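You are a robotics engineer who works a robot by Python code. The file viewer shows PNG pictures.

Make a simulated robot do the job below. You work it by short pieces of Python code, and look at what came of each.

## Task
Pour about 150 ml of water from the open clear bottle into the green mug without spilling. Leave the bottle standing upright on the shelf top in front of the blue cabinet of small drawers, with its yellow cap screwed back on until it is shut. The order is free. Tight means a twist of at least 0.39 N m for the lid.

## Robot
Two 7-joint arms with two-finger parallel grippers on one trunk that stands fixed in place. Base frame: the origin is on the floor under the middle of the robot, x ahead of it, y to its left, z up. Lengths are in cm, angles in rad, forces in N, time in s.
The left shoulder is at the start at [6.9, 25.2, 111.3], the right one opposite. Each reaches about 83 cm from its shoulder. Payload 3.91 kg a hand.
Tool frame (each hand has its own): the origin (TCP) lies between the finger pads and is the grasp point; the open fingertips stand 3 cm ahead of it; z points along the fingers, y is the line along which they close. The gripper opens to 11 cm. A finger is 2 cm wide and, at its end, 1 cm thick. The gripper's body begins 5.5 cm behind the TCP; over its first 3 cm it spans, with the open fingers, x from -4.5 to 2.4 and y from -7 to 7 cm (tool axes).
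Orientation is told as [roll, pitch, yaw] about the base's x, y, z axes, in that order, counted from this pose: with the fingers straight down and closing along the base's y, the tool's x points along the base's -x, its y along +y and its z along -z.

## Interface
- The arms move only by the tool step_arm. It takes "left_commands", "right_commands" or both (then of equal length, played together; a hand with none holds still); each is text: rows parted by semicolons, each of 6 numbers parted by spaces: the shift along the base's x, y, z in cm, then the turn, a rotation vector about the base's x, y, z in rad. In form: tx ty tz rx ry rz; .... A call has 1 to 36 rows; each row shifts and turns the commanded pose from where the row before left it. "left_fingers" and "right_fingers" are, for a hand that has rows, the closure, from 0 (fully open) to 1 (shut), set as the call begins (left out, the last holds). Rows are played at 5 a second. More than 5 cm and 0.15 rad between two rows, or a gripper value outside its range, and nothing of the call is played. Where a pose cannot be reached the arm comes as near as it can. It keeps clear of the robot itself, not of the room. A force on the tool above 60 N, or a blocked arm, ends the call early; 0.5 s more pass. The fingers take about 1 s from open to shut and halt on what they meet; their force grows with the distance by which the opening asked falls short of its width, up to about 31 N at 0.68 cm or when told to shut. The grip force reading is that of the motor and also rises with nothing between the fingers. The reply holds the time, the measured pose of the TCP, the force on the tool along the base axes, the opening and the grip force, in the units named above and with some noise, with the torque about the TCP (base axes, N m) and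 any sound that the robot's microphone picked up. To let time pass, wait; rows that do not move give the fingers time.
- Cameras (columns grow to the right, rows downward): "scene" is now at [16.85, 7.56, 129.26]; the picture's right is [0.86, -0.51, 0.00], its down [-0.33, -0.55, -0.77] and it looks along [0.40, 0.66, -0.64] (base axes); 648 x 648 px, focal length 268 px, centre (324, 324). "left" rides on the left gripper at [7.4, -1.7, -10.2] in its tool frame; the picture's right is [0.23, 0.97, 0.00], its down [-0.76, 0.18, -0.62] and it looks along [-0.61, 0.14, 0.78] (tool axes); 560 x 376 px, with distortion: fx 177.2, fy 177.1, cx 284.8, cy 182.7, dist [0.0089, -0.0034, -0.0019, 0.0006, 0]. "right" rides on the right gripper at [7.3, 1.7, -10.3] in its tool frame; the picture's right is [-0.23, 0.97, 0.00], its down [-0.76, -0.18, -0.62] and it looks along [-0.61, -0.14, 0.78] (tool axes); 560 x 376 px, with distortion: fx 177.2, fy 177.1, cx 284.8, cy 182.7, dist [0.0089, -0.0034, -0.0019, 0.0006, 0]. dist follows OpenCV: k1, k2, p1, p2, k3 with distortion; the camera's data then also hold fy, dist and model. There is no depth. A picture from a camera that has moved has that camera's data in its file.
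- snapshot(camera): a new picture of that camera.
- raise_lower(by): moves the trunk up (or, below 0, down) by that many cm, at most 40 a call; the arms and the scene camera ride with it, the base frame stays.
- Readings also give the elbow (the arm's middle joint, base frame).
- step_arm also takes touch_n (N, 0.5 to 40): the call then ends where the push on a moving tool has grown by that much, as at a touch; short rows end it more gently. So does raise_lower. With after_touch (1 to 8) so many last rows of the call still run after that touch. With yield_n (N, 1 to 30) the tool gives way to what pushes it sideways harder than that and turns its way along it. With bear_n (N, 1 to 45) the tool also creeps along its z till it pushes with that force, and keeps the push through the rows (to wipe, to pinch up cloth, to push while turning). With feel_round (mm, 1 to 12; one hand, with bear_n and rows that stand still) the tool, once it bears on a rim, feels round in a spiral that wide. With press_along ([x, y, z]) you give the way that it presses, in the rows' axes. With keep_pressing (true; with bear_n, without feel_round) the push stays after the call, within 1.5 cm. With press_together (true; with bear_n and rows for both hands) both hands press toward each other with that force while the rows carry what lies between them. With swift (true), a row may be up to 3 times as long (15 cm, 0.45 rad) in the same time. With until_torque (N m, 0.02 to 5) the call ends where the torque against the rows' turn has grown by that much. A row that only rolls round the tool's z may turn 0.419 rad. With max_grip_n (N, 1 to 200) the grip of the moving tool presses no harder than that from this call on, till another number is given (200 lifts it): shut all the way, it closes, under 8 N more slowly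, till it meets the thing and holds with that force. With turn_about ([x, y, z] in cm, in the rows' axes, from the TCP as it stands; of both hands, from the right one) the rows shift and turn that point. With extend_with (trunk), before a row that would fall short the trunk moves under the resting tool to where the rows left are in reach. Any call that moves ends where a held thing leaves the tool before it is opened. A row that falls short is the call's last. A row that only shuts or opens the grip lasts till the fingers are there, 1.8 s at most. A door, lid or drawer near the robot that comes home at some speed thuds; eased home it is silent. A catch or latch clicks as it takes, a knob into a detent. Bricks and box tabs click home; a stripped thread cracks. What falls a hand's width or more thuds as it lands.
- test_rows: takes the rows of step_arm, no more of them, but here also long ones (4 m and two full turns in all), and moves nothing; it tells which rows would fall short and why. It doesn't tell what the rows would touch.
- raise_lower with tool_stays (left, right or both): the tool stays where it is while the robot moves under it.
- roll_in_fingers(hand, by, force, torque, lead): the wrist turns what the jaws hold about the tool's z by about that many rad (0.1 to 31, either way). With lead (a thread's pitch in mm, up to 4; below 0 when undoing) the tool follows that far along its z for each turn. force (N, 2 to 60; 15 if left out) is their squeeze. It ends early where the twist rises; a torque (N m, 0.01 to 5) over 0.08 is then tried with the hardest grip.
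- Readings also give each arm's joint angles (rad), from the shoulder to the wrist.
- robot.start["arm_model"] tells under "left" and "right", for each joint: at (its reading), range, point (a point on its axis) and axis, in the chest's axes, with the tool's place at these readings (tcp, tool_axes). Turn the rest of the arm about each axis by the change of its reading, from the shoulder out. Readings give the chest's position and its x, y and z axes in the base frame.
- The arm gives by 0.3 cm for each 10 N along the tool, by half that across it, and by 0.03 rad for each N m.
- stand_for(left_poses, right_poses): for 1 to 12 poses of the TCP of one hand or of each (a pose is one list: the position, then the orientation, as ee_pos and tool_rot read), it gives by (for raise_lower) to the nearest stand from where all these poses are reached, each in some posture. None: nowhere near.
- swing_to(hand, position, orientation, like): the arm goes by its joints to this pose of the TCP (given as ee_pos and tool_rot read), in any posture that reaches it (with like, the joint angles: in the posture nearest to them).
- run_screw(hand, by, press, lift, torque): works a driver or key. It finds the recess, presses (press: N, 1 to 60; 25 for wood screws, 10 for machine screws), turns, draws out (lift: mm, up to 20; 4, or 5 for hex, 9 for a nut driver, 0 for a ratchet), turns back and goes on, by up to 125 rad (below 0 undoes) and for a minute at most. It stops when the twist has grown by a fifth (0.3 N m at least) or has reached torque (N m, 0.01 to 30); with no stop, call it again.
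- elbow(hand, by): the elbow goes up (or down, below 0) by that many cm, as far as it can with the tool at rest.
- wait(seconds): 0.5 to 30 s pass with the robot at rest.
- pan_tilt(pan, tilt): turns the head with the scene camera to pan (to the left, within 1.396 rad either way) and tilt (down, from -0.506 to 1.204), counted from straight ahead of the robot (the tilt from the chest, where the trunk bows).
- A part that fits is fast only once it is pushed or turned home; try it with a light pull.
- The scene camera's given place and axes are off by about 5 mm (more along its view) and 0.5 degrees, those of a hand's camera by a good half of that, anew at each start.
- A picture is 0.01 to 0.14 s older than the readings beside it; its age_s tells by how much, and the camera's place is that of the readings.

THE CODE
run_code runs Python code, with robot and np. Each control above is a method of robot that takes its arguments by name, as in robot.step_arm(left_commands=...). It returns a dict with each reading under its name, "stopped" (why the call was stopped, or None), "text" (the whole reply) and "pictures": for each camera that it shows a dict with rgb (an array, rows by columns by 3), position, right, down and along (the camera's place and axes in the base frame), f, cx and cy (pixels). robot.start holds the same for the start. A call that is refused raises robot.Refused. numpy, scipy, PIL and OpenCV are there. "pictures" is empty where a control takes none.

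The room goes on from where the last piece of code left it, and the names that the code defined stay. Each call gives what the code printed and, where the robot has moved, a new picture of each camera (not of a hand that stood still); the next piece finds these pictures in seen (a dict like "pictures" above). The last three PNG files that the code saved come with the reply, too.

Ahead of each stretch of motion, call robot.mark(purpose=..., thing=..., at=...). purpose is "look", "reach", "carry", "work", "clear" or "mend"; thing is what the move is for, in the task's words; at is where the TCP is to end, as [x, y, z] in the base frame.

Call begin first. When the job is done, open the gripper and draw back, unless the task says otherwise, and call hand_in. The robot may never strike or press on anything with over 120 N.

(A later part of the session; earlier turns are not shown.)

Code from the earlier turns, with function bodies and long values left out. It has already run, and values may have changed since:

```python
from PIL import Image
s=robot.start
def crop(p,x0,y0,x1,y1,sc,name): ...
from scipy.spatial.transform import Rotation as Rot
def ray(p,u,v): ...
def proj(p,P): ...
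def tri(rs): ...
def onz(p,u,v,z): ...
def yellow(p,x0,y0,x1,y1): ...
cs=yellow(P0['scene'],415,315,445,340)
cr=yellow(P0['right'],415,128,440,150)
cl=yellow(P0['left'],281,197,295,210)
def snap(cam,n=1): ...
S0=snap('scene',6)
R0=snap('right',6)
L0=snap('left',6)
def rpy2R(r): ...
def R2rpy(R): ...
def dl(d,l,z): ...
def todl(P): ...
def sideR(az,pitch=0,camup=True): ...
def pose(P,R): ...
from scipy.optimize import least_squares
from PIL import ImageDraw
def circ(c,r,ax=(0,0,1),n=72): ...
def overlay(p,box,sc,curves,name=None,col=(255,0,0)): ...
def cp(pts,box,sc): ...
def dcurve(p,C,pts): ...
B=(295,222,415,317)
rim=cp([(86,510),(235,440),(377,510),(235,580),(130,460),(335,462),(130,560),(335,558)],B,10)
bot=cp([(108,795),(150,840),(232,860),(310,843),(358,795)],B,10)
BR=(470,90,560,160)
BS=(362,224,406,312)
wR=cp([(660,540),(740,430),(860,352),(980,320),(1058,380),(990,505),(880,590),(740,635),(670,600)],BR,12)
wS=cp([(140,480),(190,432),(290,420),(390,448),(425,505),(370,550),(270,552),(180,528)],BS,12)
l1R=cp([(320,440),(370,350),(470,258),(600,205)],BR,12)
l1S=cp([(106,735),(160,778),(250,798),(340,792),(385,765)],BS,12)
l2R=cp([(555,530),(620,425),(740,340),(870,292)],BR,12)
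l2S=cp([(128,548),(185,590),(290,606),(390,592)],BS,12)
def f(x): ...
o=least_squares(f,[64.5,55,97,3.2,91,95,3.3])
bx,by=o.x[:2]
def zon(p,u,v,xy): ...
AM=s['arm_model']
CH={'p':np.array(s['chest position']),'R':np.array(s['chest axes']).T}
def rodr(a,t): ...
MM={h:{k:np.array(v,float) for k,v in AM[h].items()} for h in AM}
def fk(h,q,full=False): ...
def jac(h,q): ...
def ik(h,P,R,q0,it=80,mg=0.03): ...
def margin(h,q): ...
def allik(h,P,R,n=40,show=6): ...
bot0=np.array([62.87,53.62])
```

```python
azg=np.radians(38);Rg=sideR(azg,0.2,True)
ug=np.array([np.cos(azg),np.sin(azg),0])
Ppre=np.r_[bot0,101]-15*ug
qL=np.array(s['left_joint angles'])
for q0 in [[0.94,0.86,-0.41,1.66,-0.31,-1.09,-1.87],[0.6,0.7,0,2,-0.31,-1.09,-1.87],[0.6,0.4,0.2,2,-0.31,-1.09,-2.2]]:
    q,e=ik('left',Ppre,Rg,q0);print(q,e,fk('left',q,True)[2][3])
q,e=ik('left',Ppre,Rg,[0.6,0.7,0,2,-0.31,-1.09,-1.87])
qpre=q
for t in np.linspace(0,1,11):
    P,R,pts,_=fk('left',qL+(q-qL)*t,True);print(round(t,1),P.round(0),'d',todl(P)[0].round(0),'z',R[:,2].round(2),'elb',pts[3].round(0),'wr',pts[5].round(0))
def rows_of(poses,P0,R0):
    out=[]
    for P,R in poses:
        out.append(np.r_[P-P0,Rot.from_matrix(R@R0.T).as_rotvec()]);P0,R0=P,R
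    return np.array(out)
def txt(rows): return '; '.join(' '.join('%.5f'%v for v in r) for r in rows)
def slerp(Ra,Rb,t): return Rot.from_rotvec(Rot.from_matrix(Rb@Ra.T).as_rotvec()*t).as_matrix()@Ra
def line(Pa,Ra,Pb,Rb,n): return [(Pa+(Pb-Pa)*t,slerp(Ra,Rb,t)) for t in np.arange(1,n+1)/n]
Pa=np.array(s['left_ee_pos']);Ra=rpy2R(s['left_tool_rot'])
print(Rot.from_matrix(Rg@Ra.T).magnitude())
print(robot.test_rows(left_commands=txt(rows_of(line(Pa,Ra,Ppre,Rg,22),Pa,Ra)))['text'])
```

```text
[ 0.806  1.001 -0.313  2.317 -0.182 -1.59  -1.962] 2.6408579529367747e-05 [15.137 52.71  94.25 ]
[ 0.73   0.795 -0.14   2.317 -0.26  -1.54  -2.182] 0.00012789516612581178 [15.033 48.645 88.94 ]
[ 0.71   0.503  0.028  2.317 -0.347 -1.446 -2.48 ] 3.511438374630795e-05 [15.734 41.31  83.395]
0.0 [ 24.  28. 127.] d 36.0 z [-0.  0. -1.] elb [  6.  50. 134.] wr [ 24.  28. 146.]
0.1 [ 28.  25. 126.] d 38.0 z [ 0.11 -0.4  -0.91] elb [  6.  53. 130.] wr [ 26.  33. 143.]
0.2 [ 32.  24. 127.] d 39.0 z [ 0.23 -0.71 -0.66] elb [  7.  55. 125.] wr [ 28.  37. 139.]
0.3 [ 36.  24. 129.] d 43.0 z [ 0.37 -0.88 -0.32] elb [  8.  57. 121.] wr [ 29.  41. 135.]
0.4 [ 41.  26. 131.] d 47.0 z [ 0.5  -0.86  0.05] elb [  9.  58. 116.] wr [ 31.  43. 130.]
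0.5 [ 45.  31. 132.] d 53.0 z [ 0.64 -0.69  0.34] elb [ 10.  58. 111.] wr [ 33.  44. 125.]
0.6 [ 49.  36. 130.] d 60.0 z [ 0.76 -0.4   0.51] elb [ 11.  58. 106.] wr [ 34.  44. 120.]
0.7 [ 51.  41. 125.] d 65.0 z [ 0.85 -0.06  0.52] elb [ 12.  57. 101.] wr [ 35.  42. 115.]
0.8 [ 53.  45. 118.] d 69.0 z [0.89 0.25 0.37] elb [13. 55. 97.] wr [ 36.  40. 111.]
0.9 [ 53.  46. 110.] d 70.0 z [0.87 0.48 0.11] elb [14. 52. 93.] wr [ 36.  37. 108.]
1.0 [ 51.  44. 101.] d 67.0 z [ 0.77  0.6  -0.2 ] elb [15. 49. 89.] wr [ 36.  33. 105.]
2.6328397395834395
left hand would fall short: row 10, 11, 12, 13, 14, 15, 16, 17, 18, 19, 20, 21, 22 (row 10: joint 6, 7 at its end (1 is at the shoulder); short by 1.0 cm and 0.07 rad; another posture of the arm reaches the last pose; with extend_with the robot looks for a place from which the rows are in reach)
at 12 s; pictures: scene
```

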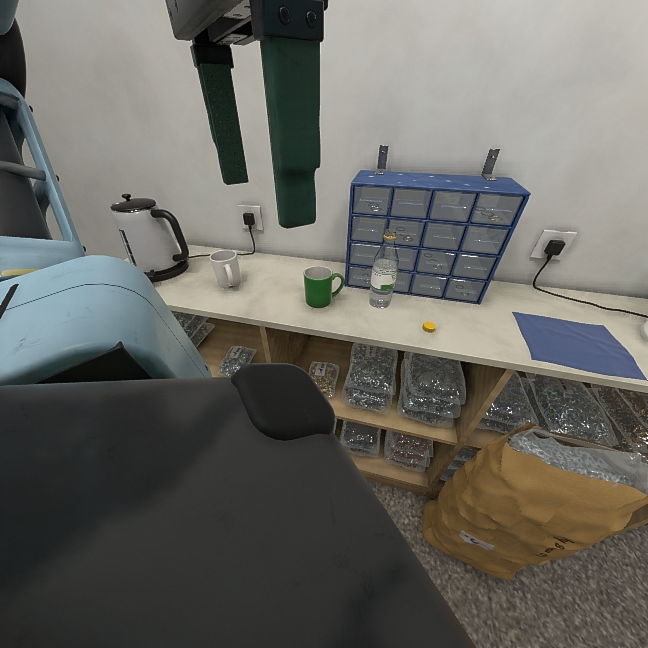

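```python
def st(r,hs=('left',)):
    global last
    last=r
    CH['p']=np.array(r['chest position']);CH['R']=np.array(r['chest axes']).T
    print('t',r['time'],'stopped',r['stopped'],'chest',r['chest position'])
    for k,v in r.items():
        if any(k.startswith(h) for h in hs) or not(k.startswith('left') or k.startswith('right') or k in('time','stopped','text','pictures','chest position','chest axes','head pan, tilt','trunk travel left (down, up)')): print('  ',k,v)
robot.mark(purpose='reach',thing='open clear bottle',at=[float(a) for a in Ppre])
r=robot.swing_to(hand='left',position=[float(a) for a in Ppre],orientation=[float(a) for a in R2rpy(Rg)],like=[float(a) for a in qpre])
st(r)
L1=snap('left',5);S1=snap('scene',5)
crop(L1,0,0,400,260,3,'a.png')
```

```text
t 17.9 stopped None chest [5.07, -0.02, 112.24]
   left_ee_pos [51.04, 44.32, 101.05]
   left_tool_rot [-0.027, 1.37, -2.506]
   left_contact_force [1.5, 0.0, 0.3]
   left_ft_torque [-0.02, -0.01, 0.01]
   left_grip_width 10.97
   left_gripper_force 0.1
   left_joint angles [1.456, 1.311, -1.129, 2.318, -0.017, -1.635, -1.548]
   left_elbow [16.6, 56.65, 105.72]
at 18 s; pictures: scene, left, a.png
```

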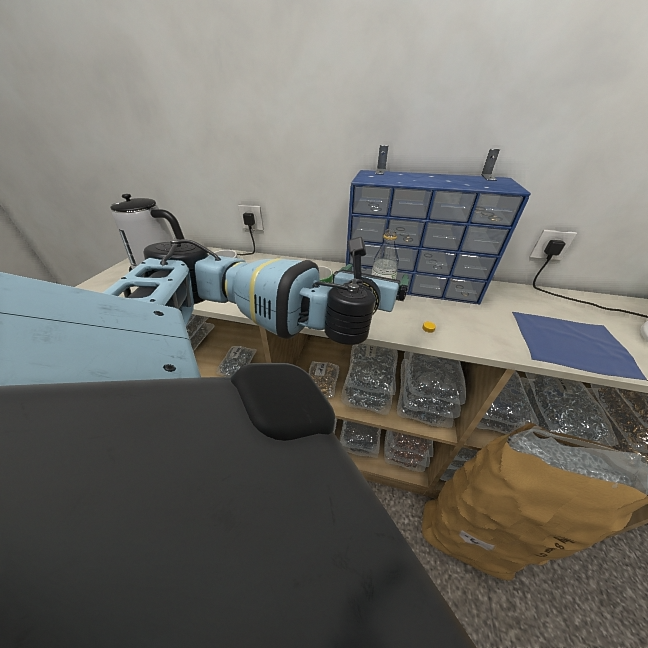

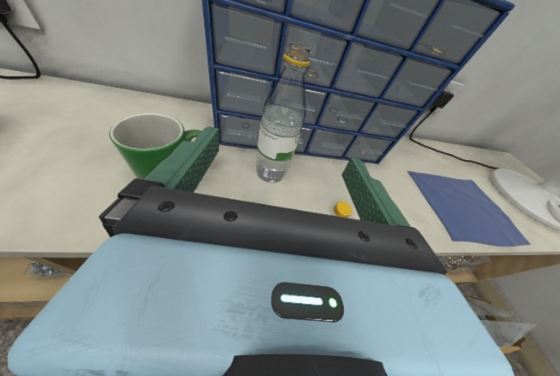

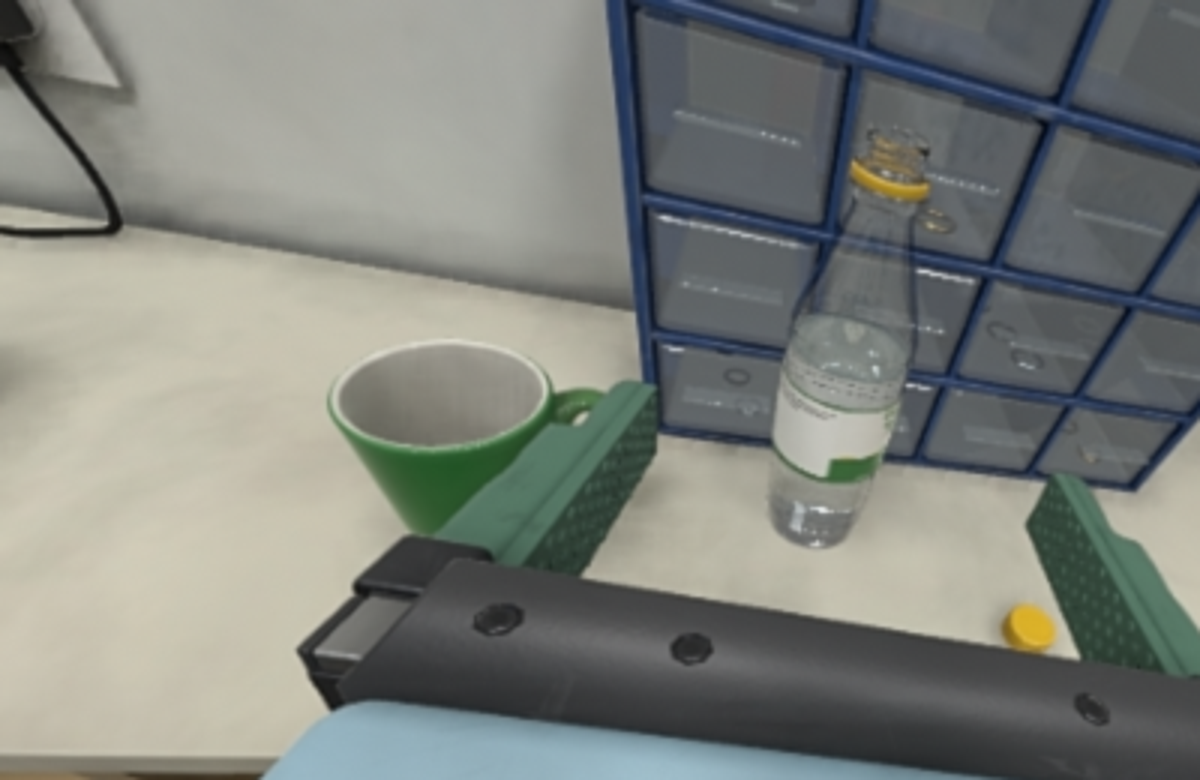

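```python
BB=(245,35,325,190);crop(L1,*BB,8,'a.png')
BM=(100,100,230,185);crop(L1,*BM,9,'b.png')
BC=(320,140,400,230);crop(L1,*BC,10,'c.png')
c1=yellow(L1,328,195,358,222)
print(tri([ray(S0,*cs[:2]),ray(R0,*cr[:2]),ray(L0,*cl[:2]),ray(L1,*c1[:2]),ray(L1,*c1[:2])]),c1)
```

```text
(array([67.057, 39.051, 84.82 ]), [0.14, 0.1, 0.3, 0.14, 0.14]) (np.float64(342.8823823268206), np.float64(209.02703152753108), np.float64(225.2))
at 18 s; pictures: a.png, b.png, c.png
```

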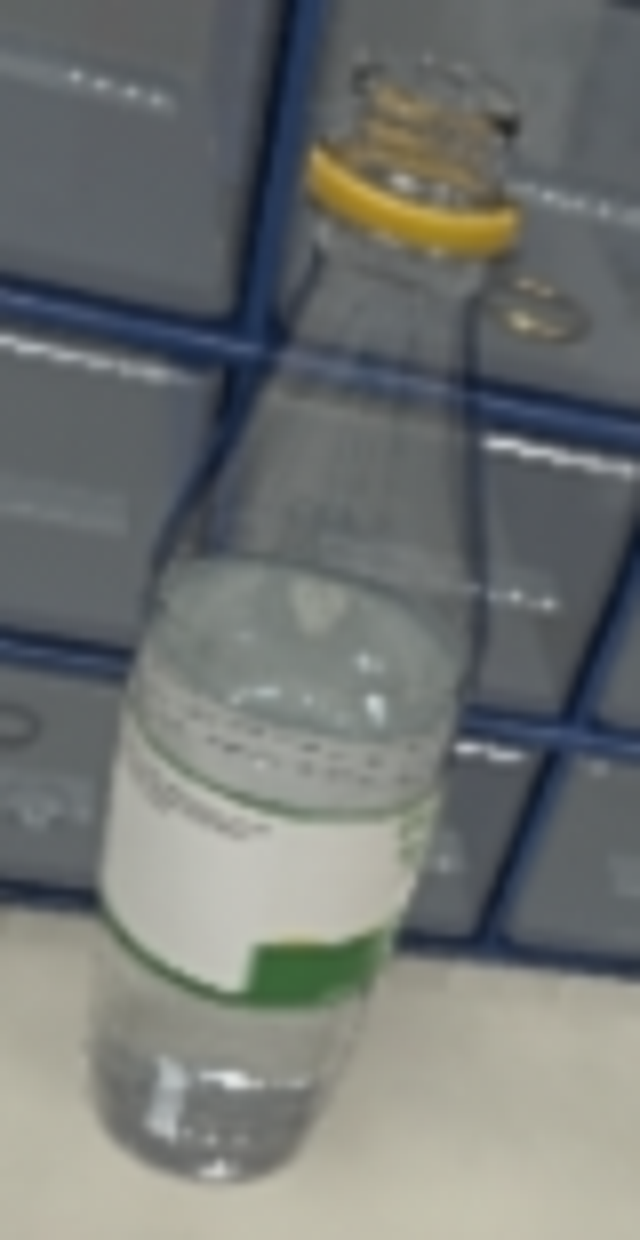

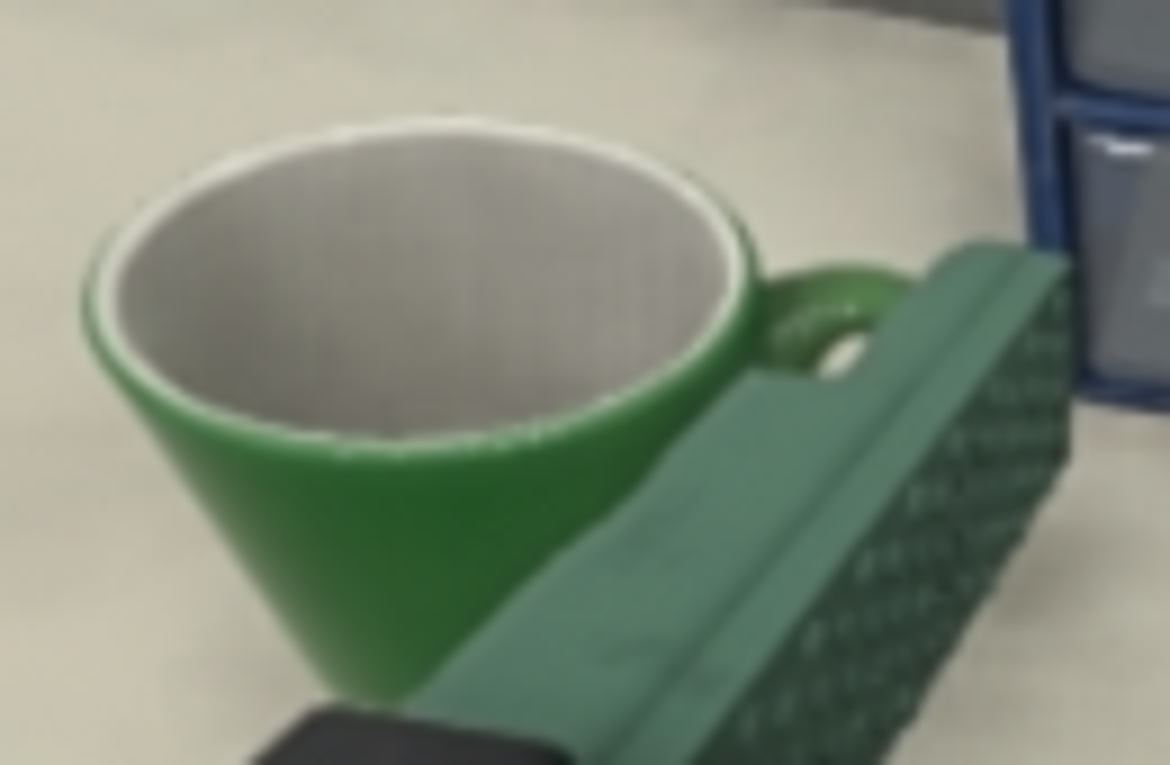

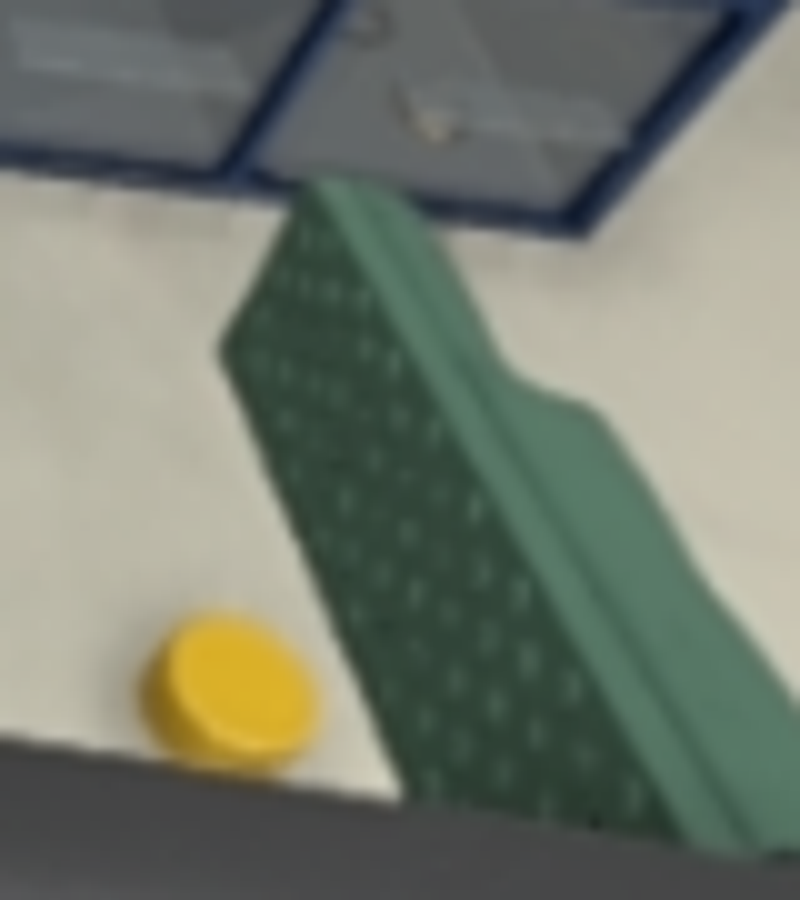

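```python
def corr(p,e):
    q=dict(p);M=np.stack([p['right'],p['down'],p['along']],1)
    q['position']=np.array(p['position'])+M@e[:3];M2=M@Rot.from_rotvec(e[3:]).as_matrix()
    q['right'],q['down'],q['along']=M2.T;return q
def tcp(r,h='left'): return np.array(r[h+'_ee_pos']),rpy2R(r[h+'_tool_rot'])
P1,R1=tcp(last)
tips=np.array([[1,5.485,3],[-1,5.485,3],[1,-5.485,3],[-1,-5.485,3]])
tipobs=np.r_[cp([(310,178),(220,350)],BC,10),cp([(1068,258),(1070,460)],BM,9)]
print(proj(L1,P1+tips@R1.T),tipobs)
rimL=cp([(105,300),(200,182),(440,124),(650,170),(740,275),(680,368),(540,428),(380,447),(200,412)],BM,9)
rimS=cp([(93,510),(235,444),(369,510),(235,574),(133,466),(332,468),(133,553),(332,553)],B,10)
l1L=cp([(106,925),(170,978),(250,1005),(330,1003),(378,978)],BB,8);l2L=cp([(130,715),(190,775),(290,812),(380,816),(432,798)],BB,8)
wL=cp([(152,615),(190,565),(260,558),(360,582),(435,635),(460,690),(420,735),(330,740),(230,712),(170,668)],BB,8)
rgL=cp([(312,168),(350,203),(420,229),(485,237),(519,224)],BB,8);rgS=cp([(257,152),(290,174),(340,181),(390,177),(420,160)],BS,12)
topL=cp([(356,75),(400,58),(470,75),(517,115),(480,127),(420,113)],BB,8)
cabR_L=cp([(585,238)],BC,10)[0]
def f(x):
    eS,eR,eL=x[:6],x[6:12],x[12:18];S=corr(S0,eS);R=corr(R0,eR);La=corr(L0,eL);Lb=corr(L1,eL)
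    cap=x[18:21];mug=x[21:25];b=x[25:36];cr_=x[36:39]
    c=lambda z,r:circ([b[0],b[1],z],r)
    res=[eS/np.array([.4,.4,.6,.007,.007,.007])*.4,eR/np.array([.25,.25,.35,.004,.004,.004])*.4,eL/np.array([.25,.25,.35,.004,.004,.004])*.4]
    for p,o in[(S,cs),(R,cr),(La,cl),(Lb,c1)]:res.append(2*(proj(p,cap)[0]-o[:2]))
    res+=[dcurve(S,circ(mug[:3],mug[3]),rimS),dcurve(Lb,circ(mug[:3],mug[3]),rimL)]
    res+=[dcurve(p,c(b[2],b[3]),w)*.3 for p,w in[(S,wS),(R,wR),(Lb,wL)]]
    res+=[dcurve(p,c(b[4],b[6]),w)*.7 for p,w in[(S,l1S),(R,l1R),(Lb,l1L)]]
    res+=[dcurve(p,c(b[5],b[6]),w)*.7 for p,w in[(S,l2S),(R,l2R),(Lb,l2L)]]
    res+=[dcurve(p,c(b[7],b[8]),w) for p,w in[(S,rgS),(Lb,rgL)]]
    res+=[dcurve(Lb,c(b[9],b[10]),topL)*.3]
    res+=[proj(S,cr_)[0]-[480,303.5],proj(Lb,cr_)[0]-cabR_L]
    res+=[(proj(Lb,P1+tips@R1.T)-tipobs).ravel()*.3]
    return np.concatenate(res)
x0=np.r_[np.zeros(18),67,39,84.9,48.9,64.6,93.6,3.8,62.9,53.6,97.2,3,91.2,96,3.3,104.5,1.6,106,1.3,88,39,84.3]
o=least_squares(f,x0);X=o.x
print('eS',X[:6],'eR',X[6:12],'eL',X[12:18]);print('cap',X[18:21],'mug',X[21:25],'bottle',X[25:36],'cabR',X[36:39],np.abs(o.fun).max())
eS,eR,eL=X[:6],X[6:12],X[12:18]
Lc=corr(L1,eL)
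for q in [(318,255),(270,360),(215,450),(170,525),(150,600),(125,710),(100,900),(90,1050),(475,290),(472,400),(480,520),(483,600),(468,690),(440,800),(380,990),(330,1100)]:
    P=zon(Lc,*cp([q],BB,8)[0],X[25:27]);print(q,round(P[2],2),round(np.hypot(*(P[:2]-X[25:27])),2))
```

```text
[[352.121 158.177]
 [342.1   176.609]
 [219.891 129.556]
 [219.783 152.277]] [[350.5   157.3  ]
 [341.5   174.5  ]
 [218.167 128.167]
 [218.389 150.611]]
eS [ 0.172  0.013  0.497 -0.003  0.002  0.001] eR [-0.061  0.101  0.096 -0.001 -0.001  0.002] eL [ 0.107  0.106 -0.023 -0.002 -0.002 -0.   ]
cap [67.275 38.966 84.62 ] mug [48.911 63.833 93.54   3.673] bottle [ 63.709  54.301  96.439   2.962  90.358  95.152   3.35  103.784   1.6
 106.734   8.405] cabR [88.599 38.94  83.833] 1.0145892449834484
(318, 255) 102.66 1.22
(270, 360) 101.07 1.66
(215, 450) 99.53 2.29
(170, 525) 98.15 2.86
(150, 600) 96.73 3.03
(125, 710) 94.44 3.22
(100, 900) 89.71 3.24
(90, 1050) 85.01 3.02
(475, 290) 102.81 1.22
(472, 400) 101.33 1.63
(480, 520) 99.6 2.32
(483, 600) 98.33 2.79
(468, 690) 96.65 3.04
(440, 800) 94.27 3.2
(380, 990) 89.14 3.29
(330, 1100) 85.25 3.0
at 18 s; pictures: none, as the robot has not moved
```

```python
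def ease(n): t=np.arange(1,n+1)/n; return 0.5*t+0.5*(3*t**2-2*t**3)
def eline(Pa,Ra,Pb,Rb,n): return [(Pa+(Pb-Pa)*t,slerp(Ra,Rb,t)) for t in ease(n)]
def fl(P): return [float(a) for a in P]
def go(left=None,right=None,test=False,**kw):
    a={}
    for h,ps in (('left',left),('right',right)):
        if ps is not None: a[h+'_commands']=txt(rows_of(ps,*tcp(last,h)))
    if test: print(robot.test_rows(**a)['text']);return
    r=robot.step_arm(**a,**kw);st(r,[k[:-9] for k in a]);return r
bot0=X[25:27].copy();ZT=83.9
Pg=np.r_[bot0,90.0]
Pa,Ra=tcp(last)
path=[]
for t in ease(13):
    P=Pa+(Pg-Pa)*t;P[2]=Pg[2]+(Pa[2]-Pg[2])*(1-t)**1.6;path.append((P,slerp(Ra,Rg,t)))
go(path,test=True)
robot.mark(purpose='reach',thing='open clear bottle',at=fl(Pg))
r=go(path,left_fingers=0)
L2=snap('left',5);S2=snap('scene',3);T2=tcp(last)
prof=[(0.3,3.0),(1,3.25),(6.46,3.3),(11.25,3.3),(12.54,3.05),(14.3,2.83),(15.65,2.3),(17.3,1.65),(18.8,1.22),(19.88,1.6),(21.25,1.25)]
overlay(corr(L2,eL),(0,0,560,376),2,[circ([*bot0,ZT+h],rr) for h,rr in prof[:6]]+[circ(X[21:24],X[24])],'a.png')
```

```text
every row is in reach
t 20.9 stopped None chest [5.08, -0.02, 112.22]
   left_ee_pos [63.78, 54.33, 90.04]
   left_tool_rot [0.015, 1.372, -2.46]
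   left_contact_force [0.0, -0.4, -0.3]
   left_ft_torque [-0.03, -0.02, 0.0]
   left_grip_width 10.97
   left_gripper_force 0.0
   left_joint angles [1.421, 1.11, -1.215, 1.597, -0.176, -1.107, -1.41]
   left_elbow [21.24, 53.82, 101.74]
   left joints allow a turn about the tool's z of [1.745, -6.283]
at 21 s; pictures: scene, left, a.png
```

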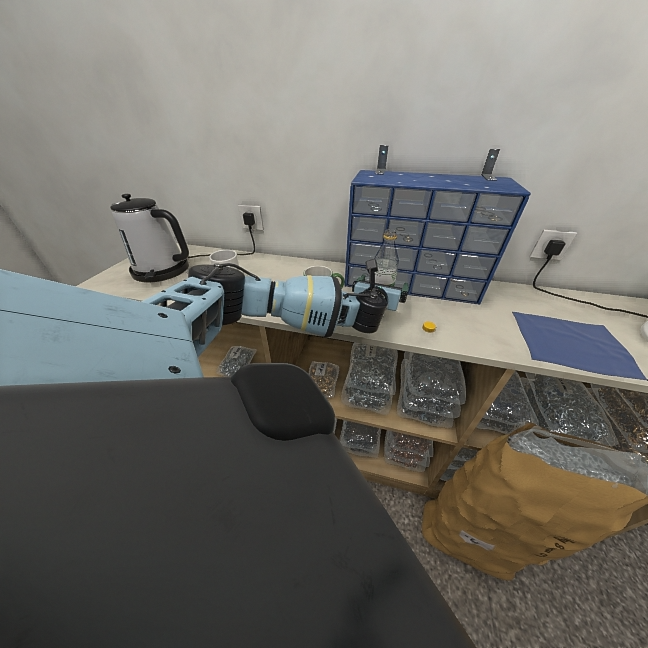

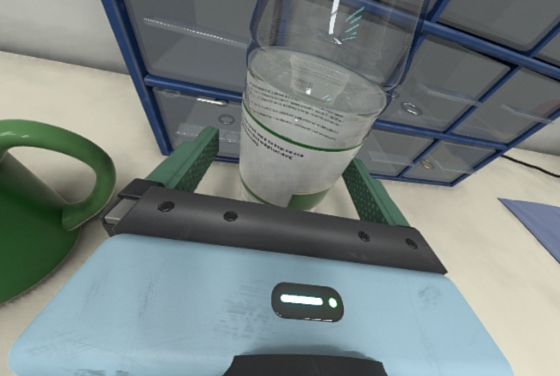

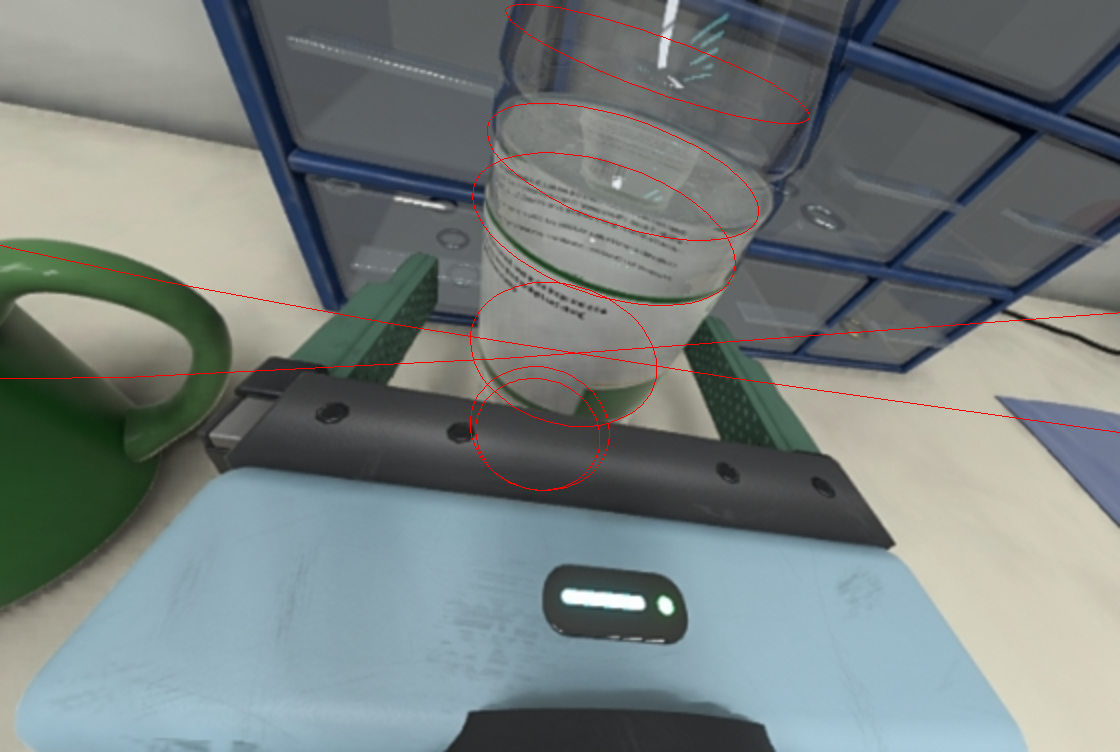

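```python
def weigh(t,h='left'):
    global last
    r=robot.wait(seconds=t);last=r;print('mean',h,r[h+'_mean force'],'t',r['time'],{k:v for k,v in r.items() if 'sound' in k or 'hear' in k});return np.array(r[h+'_mean force'])
F_empty=weigh(4)
Pa,Ra=tcp(last)
Pb=Pa+0.15*Rg[:,1]
robot.mark(purpose='reach',thing='open clear bottle',at=fl(Pb))
r=go(line(Pa,Ra,Pb,Rg,2)+[(Pb,Rg)]*4,left_fingers=1,max_grip_n=20)
L3=snap('left',5);T3=tcp(last)
crop(L3,220,0,440,220,5,'a.png');crop(L2,220,0,440,220,5,'b.png')
```

```text
mean left [0.1, -0.06, -0.05] t 24.9 {}
t 26.5 stopped None chest [5.07, -0.02, 112.22]
   left_ee_pos [63.71, 54.24, 89.99]
   left_tool_rot [0.013, 1.373, -2.462]
   left_contact_force [-0.4, 0.5, 0.7]
   left_mean force [-0.27, 0.17, 0.07]
   left_ft_torque [-0.01, -0.06, 0.04]
   left_grip_width 6.22
   left_gripper_force 0.8
   left_joint angles [1.422, 1.107, -1.215, 1.595, -0.176, -1.107, -1.412]
   left_elbow [21.36, 53.39, 101.49]
   left joints allow a turn about the tool's z of [1.745, -6.283]
at 26 s; pictures: scene, left, a.png, b.png
```

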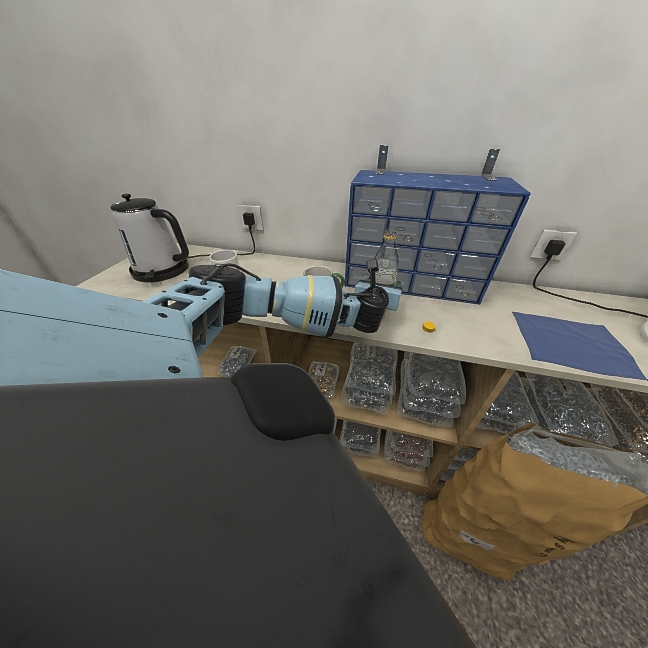

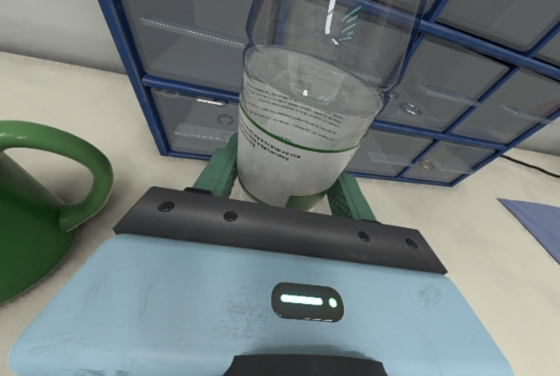

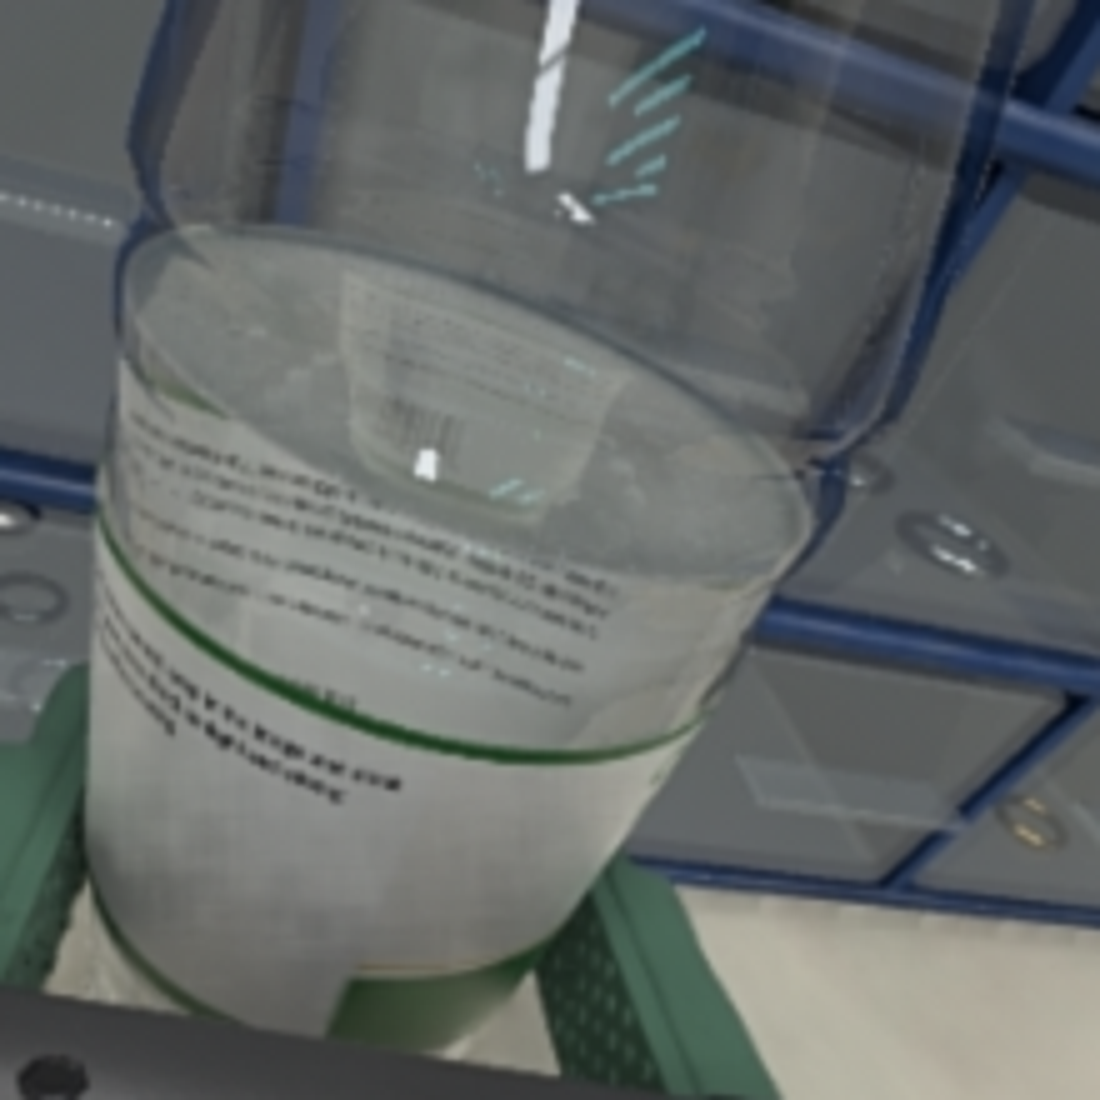

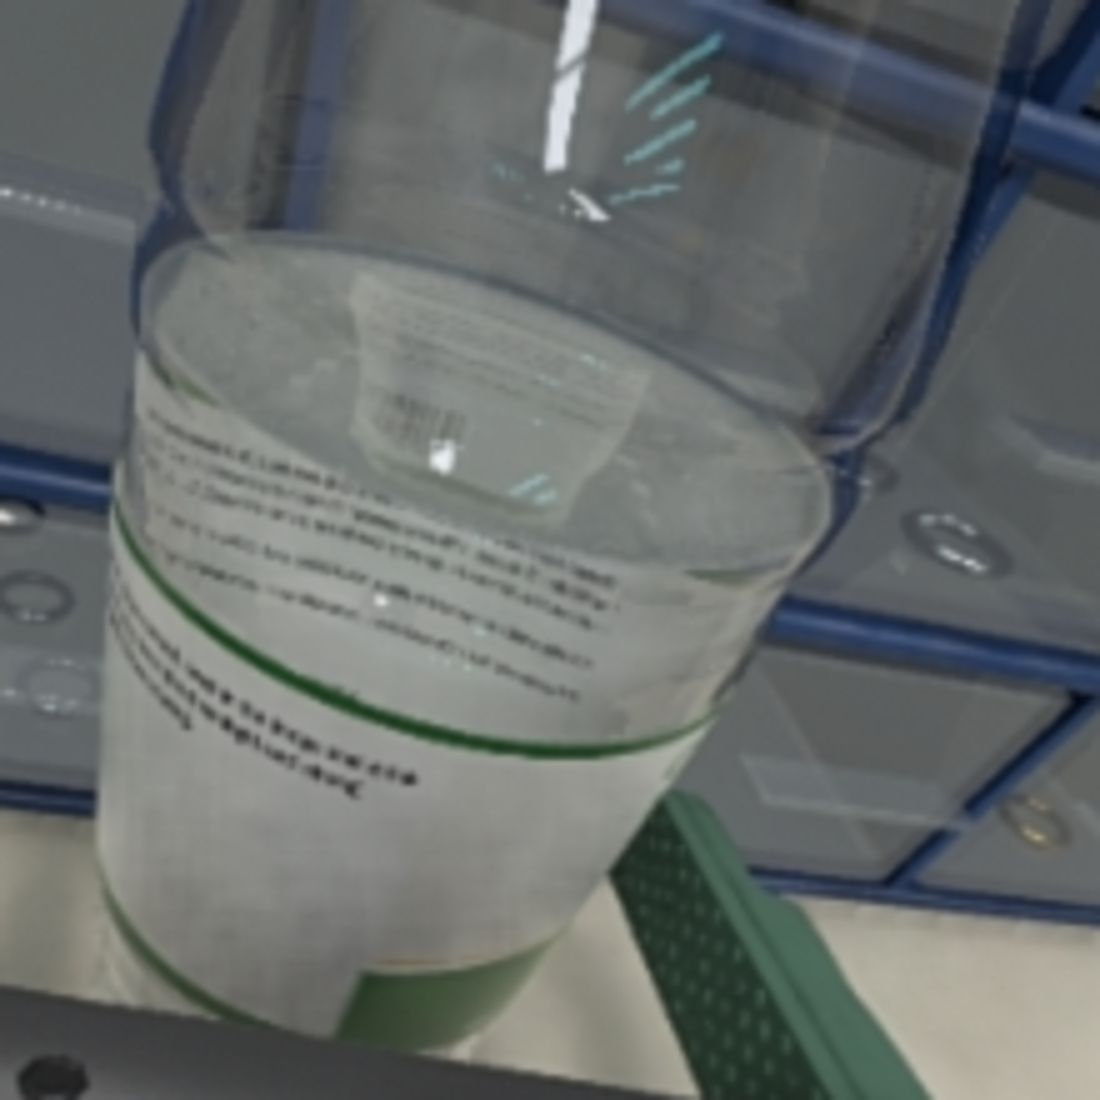

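```python
r=robot.wait(seconds=0.5);st(r)
L3=snap('left',5);T3=tcp(last)
BH=(220,0,440,220)
crop(L3,*BH,5,'a.png');crop(L2,0,100,180,330,5,'b.png')
```

```text
t 27.0 stopped None chest [5.07, -0.02, 112.22]
   left_ee_pos [63.71, 54.23, 89.99]
   left_tool_rot [0.013, 1.37, -2.471]
   left_contact_force [-0.5, 0.1, 0.2]
   left_mean force [-0.06, 0.03, 0.0]
   left_ft_torque [0.01, -0.04, -0.07]
   left_grip_width 6.08
   left_gripper_force 13.8
   left_joint angles [1.421, 1.108, -1.215, 1.597, -0.176, -1.1, -1.412]
   left_elbow [21.62, 53.78, 101.27]
at 27 s; pictures: scene, a.png, b.png
```

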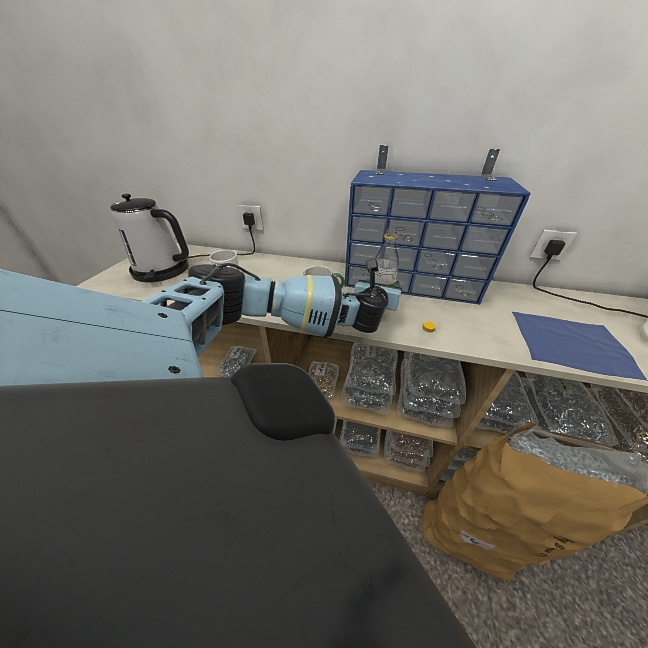

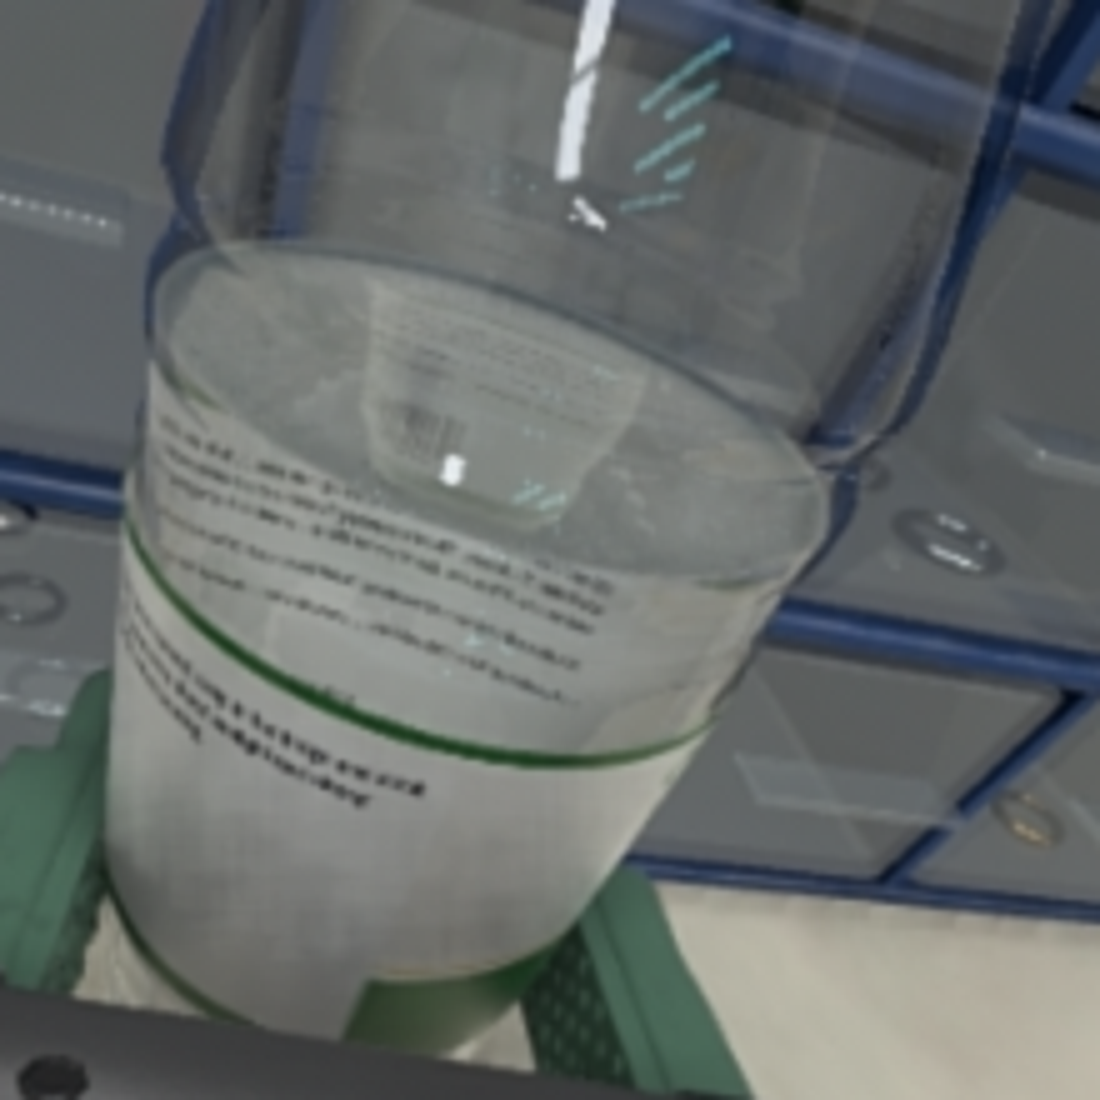

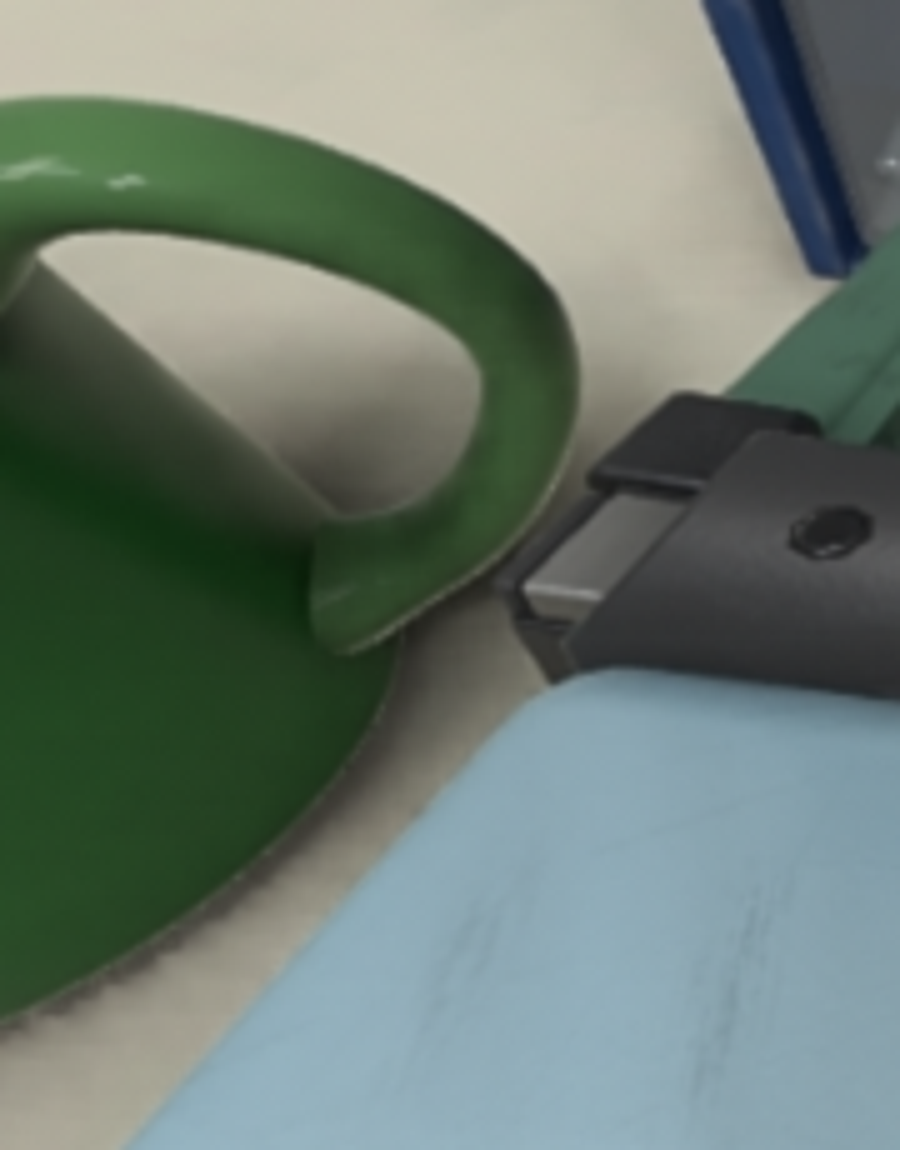

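```python
def circ2(c,r,ax=(0,0,1)): return circ(c,r,ax,n=120)
l2_2=cp([(120,520),(160,583),(230,648),(330,701),(440,737),(560,752),(650,742),(705,718)],BH,5)
l1_2=cp([(108,905),(140,953),(180,988),(228,1015)],BH,5)
w_2=cp([(145,300),(180,250),(260,230),(400,248),(550,297),(700,368),(800,442),(832,510),(780,574),(690,578),(480,535),(300,458),(200,385)],BH,5)
BG=(0,100,180,330)
mb_2=cp([(402,640),(380,710),(300,820),(180,918),(20,1015)],BG,5)
ms_2=cp([(40,255),(190,390),(330,512)],BG,5)
cabL_2=cp([(845,278)],BG,5)[0]
def sil(p,pts,xy):
    out=[]
    for u,v in pts:
        P=zon(p,u,v,xy);out.append((P[2],np.hypot(*(P[:2]-xy))))
    return np.array(out)
def raycirc(p,pts,c,r):
    return np.array([np.hypot(*(onz(p,u,v,c[2])[:2]-c[:2]))-r for u,v in pts])
def f2(x):
    eS,eR,eL=x[:6],x[6:12],x[12:18];Lc=corr(L2,eL);b=x[25:36];S=corr(S0,eS)
    c=lambda z,r:circ2([b[0],b[1],z],r)
    res=[f(x[:39]),[(b[10]-1.25)*20],dcurve(Lc,c(b[5],b[6]),l2_2)*.4,dcurve(Lc,c(b[4],b[6]),l1_2)*.3,dcurve(Lc,c(b[2],b[3]),w_2)*.2]
    res+=[(proj(Lc,x[36:39])[0]-[452.5,185.5])*.7]
    cl_=np.r_[x[39:41],x[38]]
    res+=[(proj(Lc,cl_)[0]-cabL_2)*.7,proj(S,cl_)[0]-[345.2,286],proj(corr(R0,eR),cl_)[0]-[553,87]]
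    mc=np.r_[x[21:23],x[38]+x[42]]
    res+=[raycirc(Lc,mb_2,mc,x[41])*5,raycirc(S,bot,mc,x[41])*2,[(x[42]-.4)*3]]
    return np.concatenate(res)
x0=np.r_[X,60,67,3.6,.4];x0[34]=105.2;x0[35]=1.25
o=least_squares(f2,x0);X2=o.x
print('eS',X2[:6],'eR',X2[6:12],'eL',X2[12:18]);print('cap',X2[18:21],'mug',X2[21:25],'bottle',X2[25:36],'cabR',X2[36:39],X2[39:],np.abs(o.fun).max())
eS,eR,eL=X2[:6],X2[6:12],X2[12:18]
print('mug side',sil(corr(L2,eL),ms_2,X2[21:23]))
print(sil(corr(L2,eL),cp([(100,850),(103,650),(112,490),(135,340),(135,245),(160,195),(145,130),(185,5),(1050,10),(1010,130),(950,300),(910,410),(865,460),(850,530),(730,700),(620,860),(560,930)],BH,5),X2[25:27]))
print(sil(corr(L1,eL),cp([(318,255),(270,360),(215,450),(170,525),(150,600),(125,710),(100,900),(90,1050),(475,290),(472,400),(480,520),(483,600),(468,690),(440,800),(380,990),(330,1100)],BB,8),X2[25:27]))
b=X2[25:36]
overlay(corr(L1,eL),(275,35,320,80),20,[circ([b[0],b[1],b[7]],b[8]),circ([b[0],b[1],b[9]],b[10])],'a.png')
```

```text
eS [ 0.042  0.14   0.265 -0.001  0.003  0.006] eR [ 0.106  0.022 -0.048 -0.001 -0.007  0.005] eL [-0.048  0.217 -0.023  0.002  0.002  0.01 ]
cap [67.44  38.968 84.324] mug [49.083 64.185 93.43   3.725] bottle [ 63.867  54.278  96.533   3.091  90.176  95.015   3.246 103.761   1.6
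 104.985   1.25 ] cabR [88.221 38.604 83.981] [60.752 66.831  3.745  0.391] 0.9651560647237919
mug side [[89.858  3.962]
 [87.699  3.873]
 [85.021  3.778]]
[[90.066  3.228]
 [93.248  3.284]
 [94.989  3.256]
 [96.243  3.118]
 [96.897  3.155]
 [97.227  2.991]
 [97.584  3.125]
 [98.26   2.909]
 [99.467  2.522]
 [98.964  2.69 ]
 [98.136  2.951]
 [97.514  3.143]
 [97.12   3.075]
 [96.681  3.282]
 [95.011  3.275]
 [92.803  3.291]
 [91.382  3.183]]
[[102.654   1.269]
 [101.058   1.713]
 [ 99.514   2.36 ]
 [ 98.13    2.932]
 [ 96.712   3.108]
 [ 94.416   3.311]
 [ 89.691   3.345]
 [ 85.012   3.146]
 [102.79    1.19 ]
 [101.301   1.601]
 [ 99.56    2.287]
 [ 98.28    2.75 ]
 [ 96.589   2.993]
 [ 94.195   3.143]
 [ 89.056   3.207]
 [ 85.169   2.895]]
at 27 s; pictures: a.png
```

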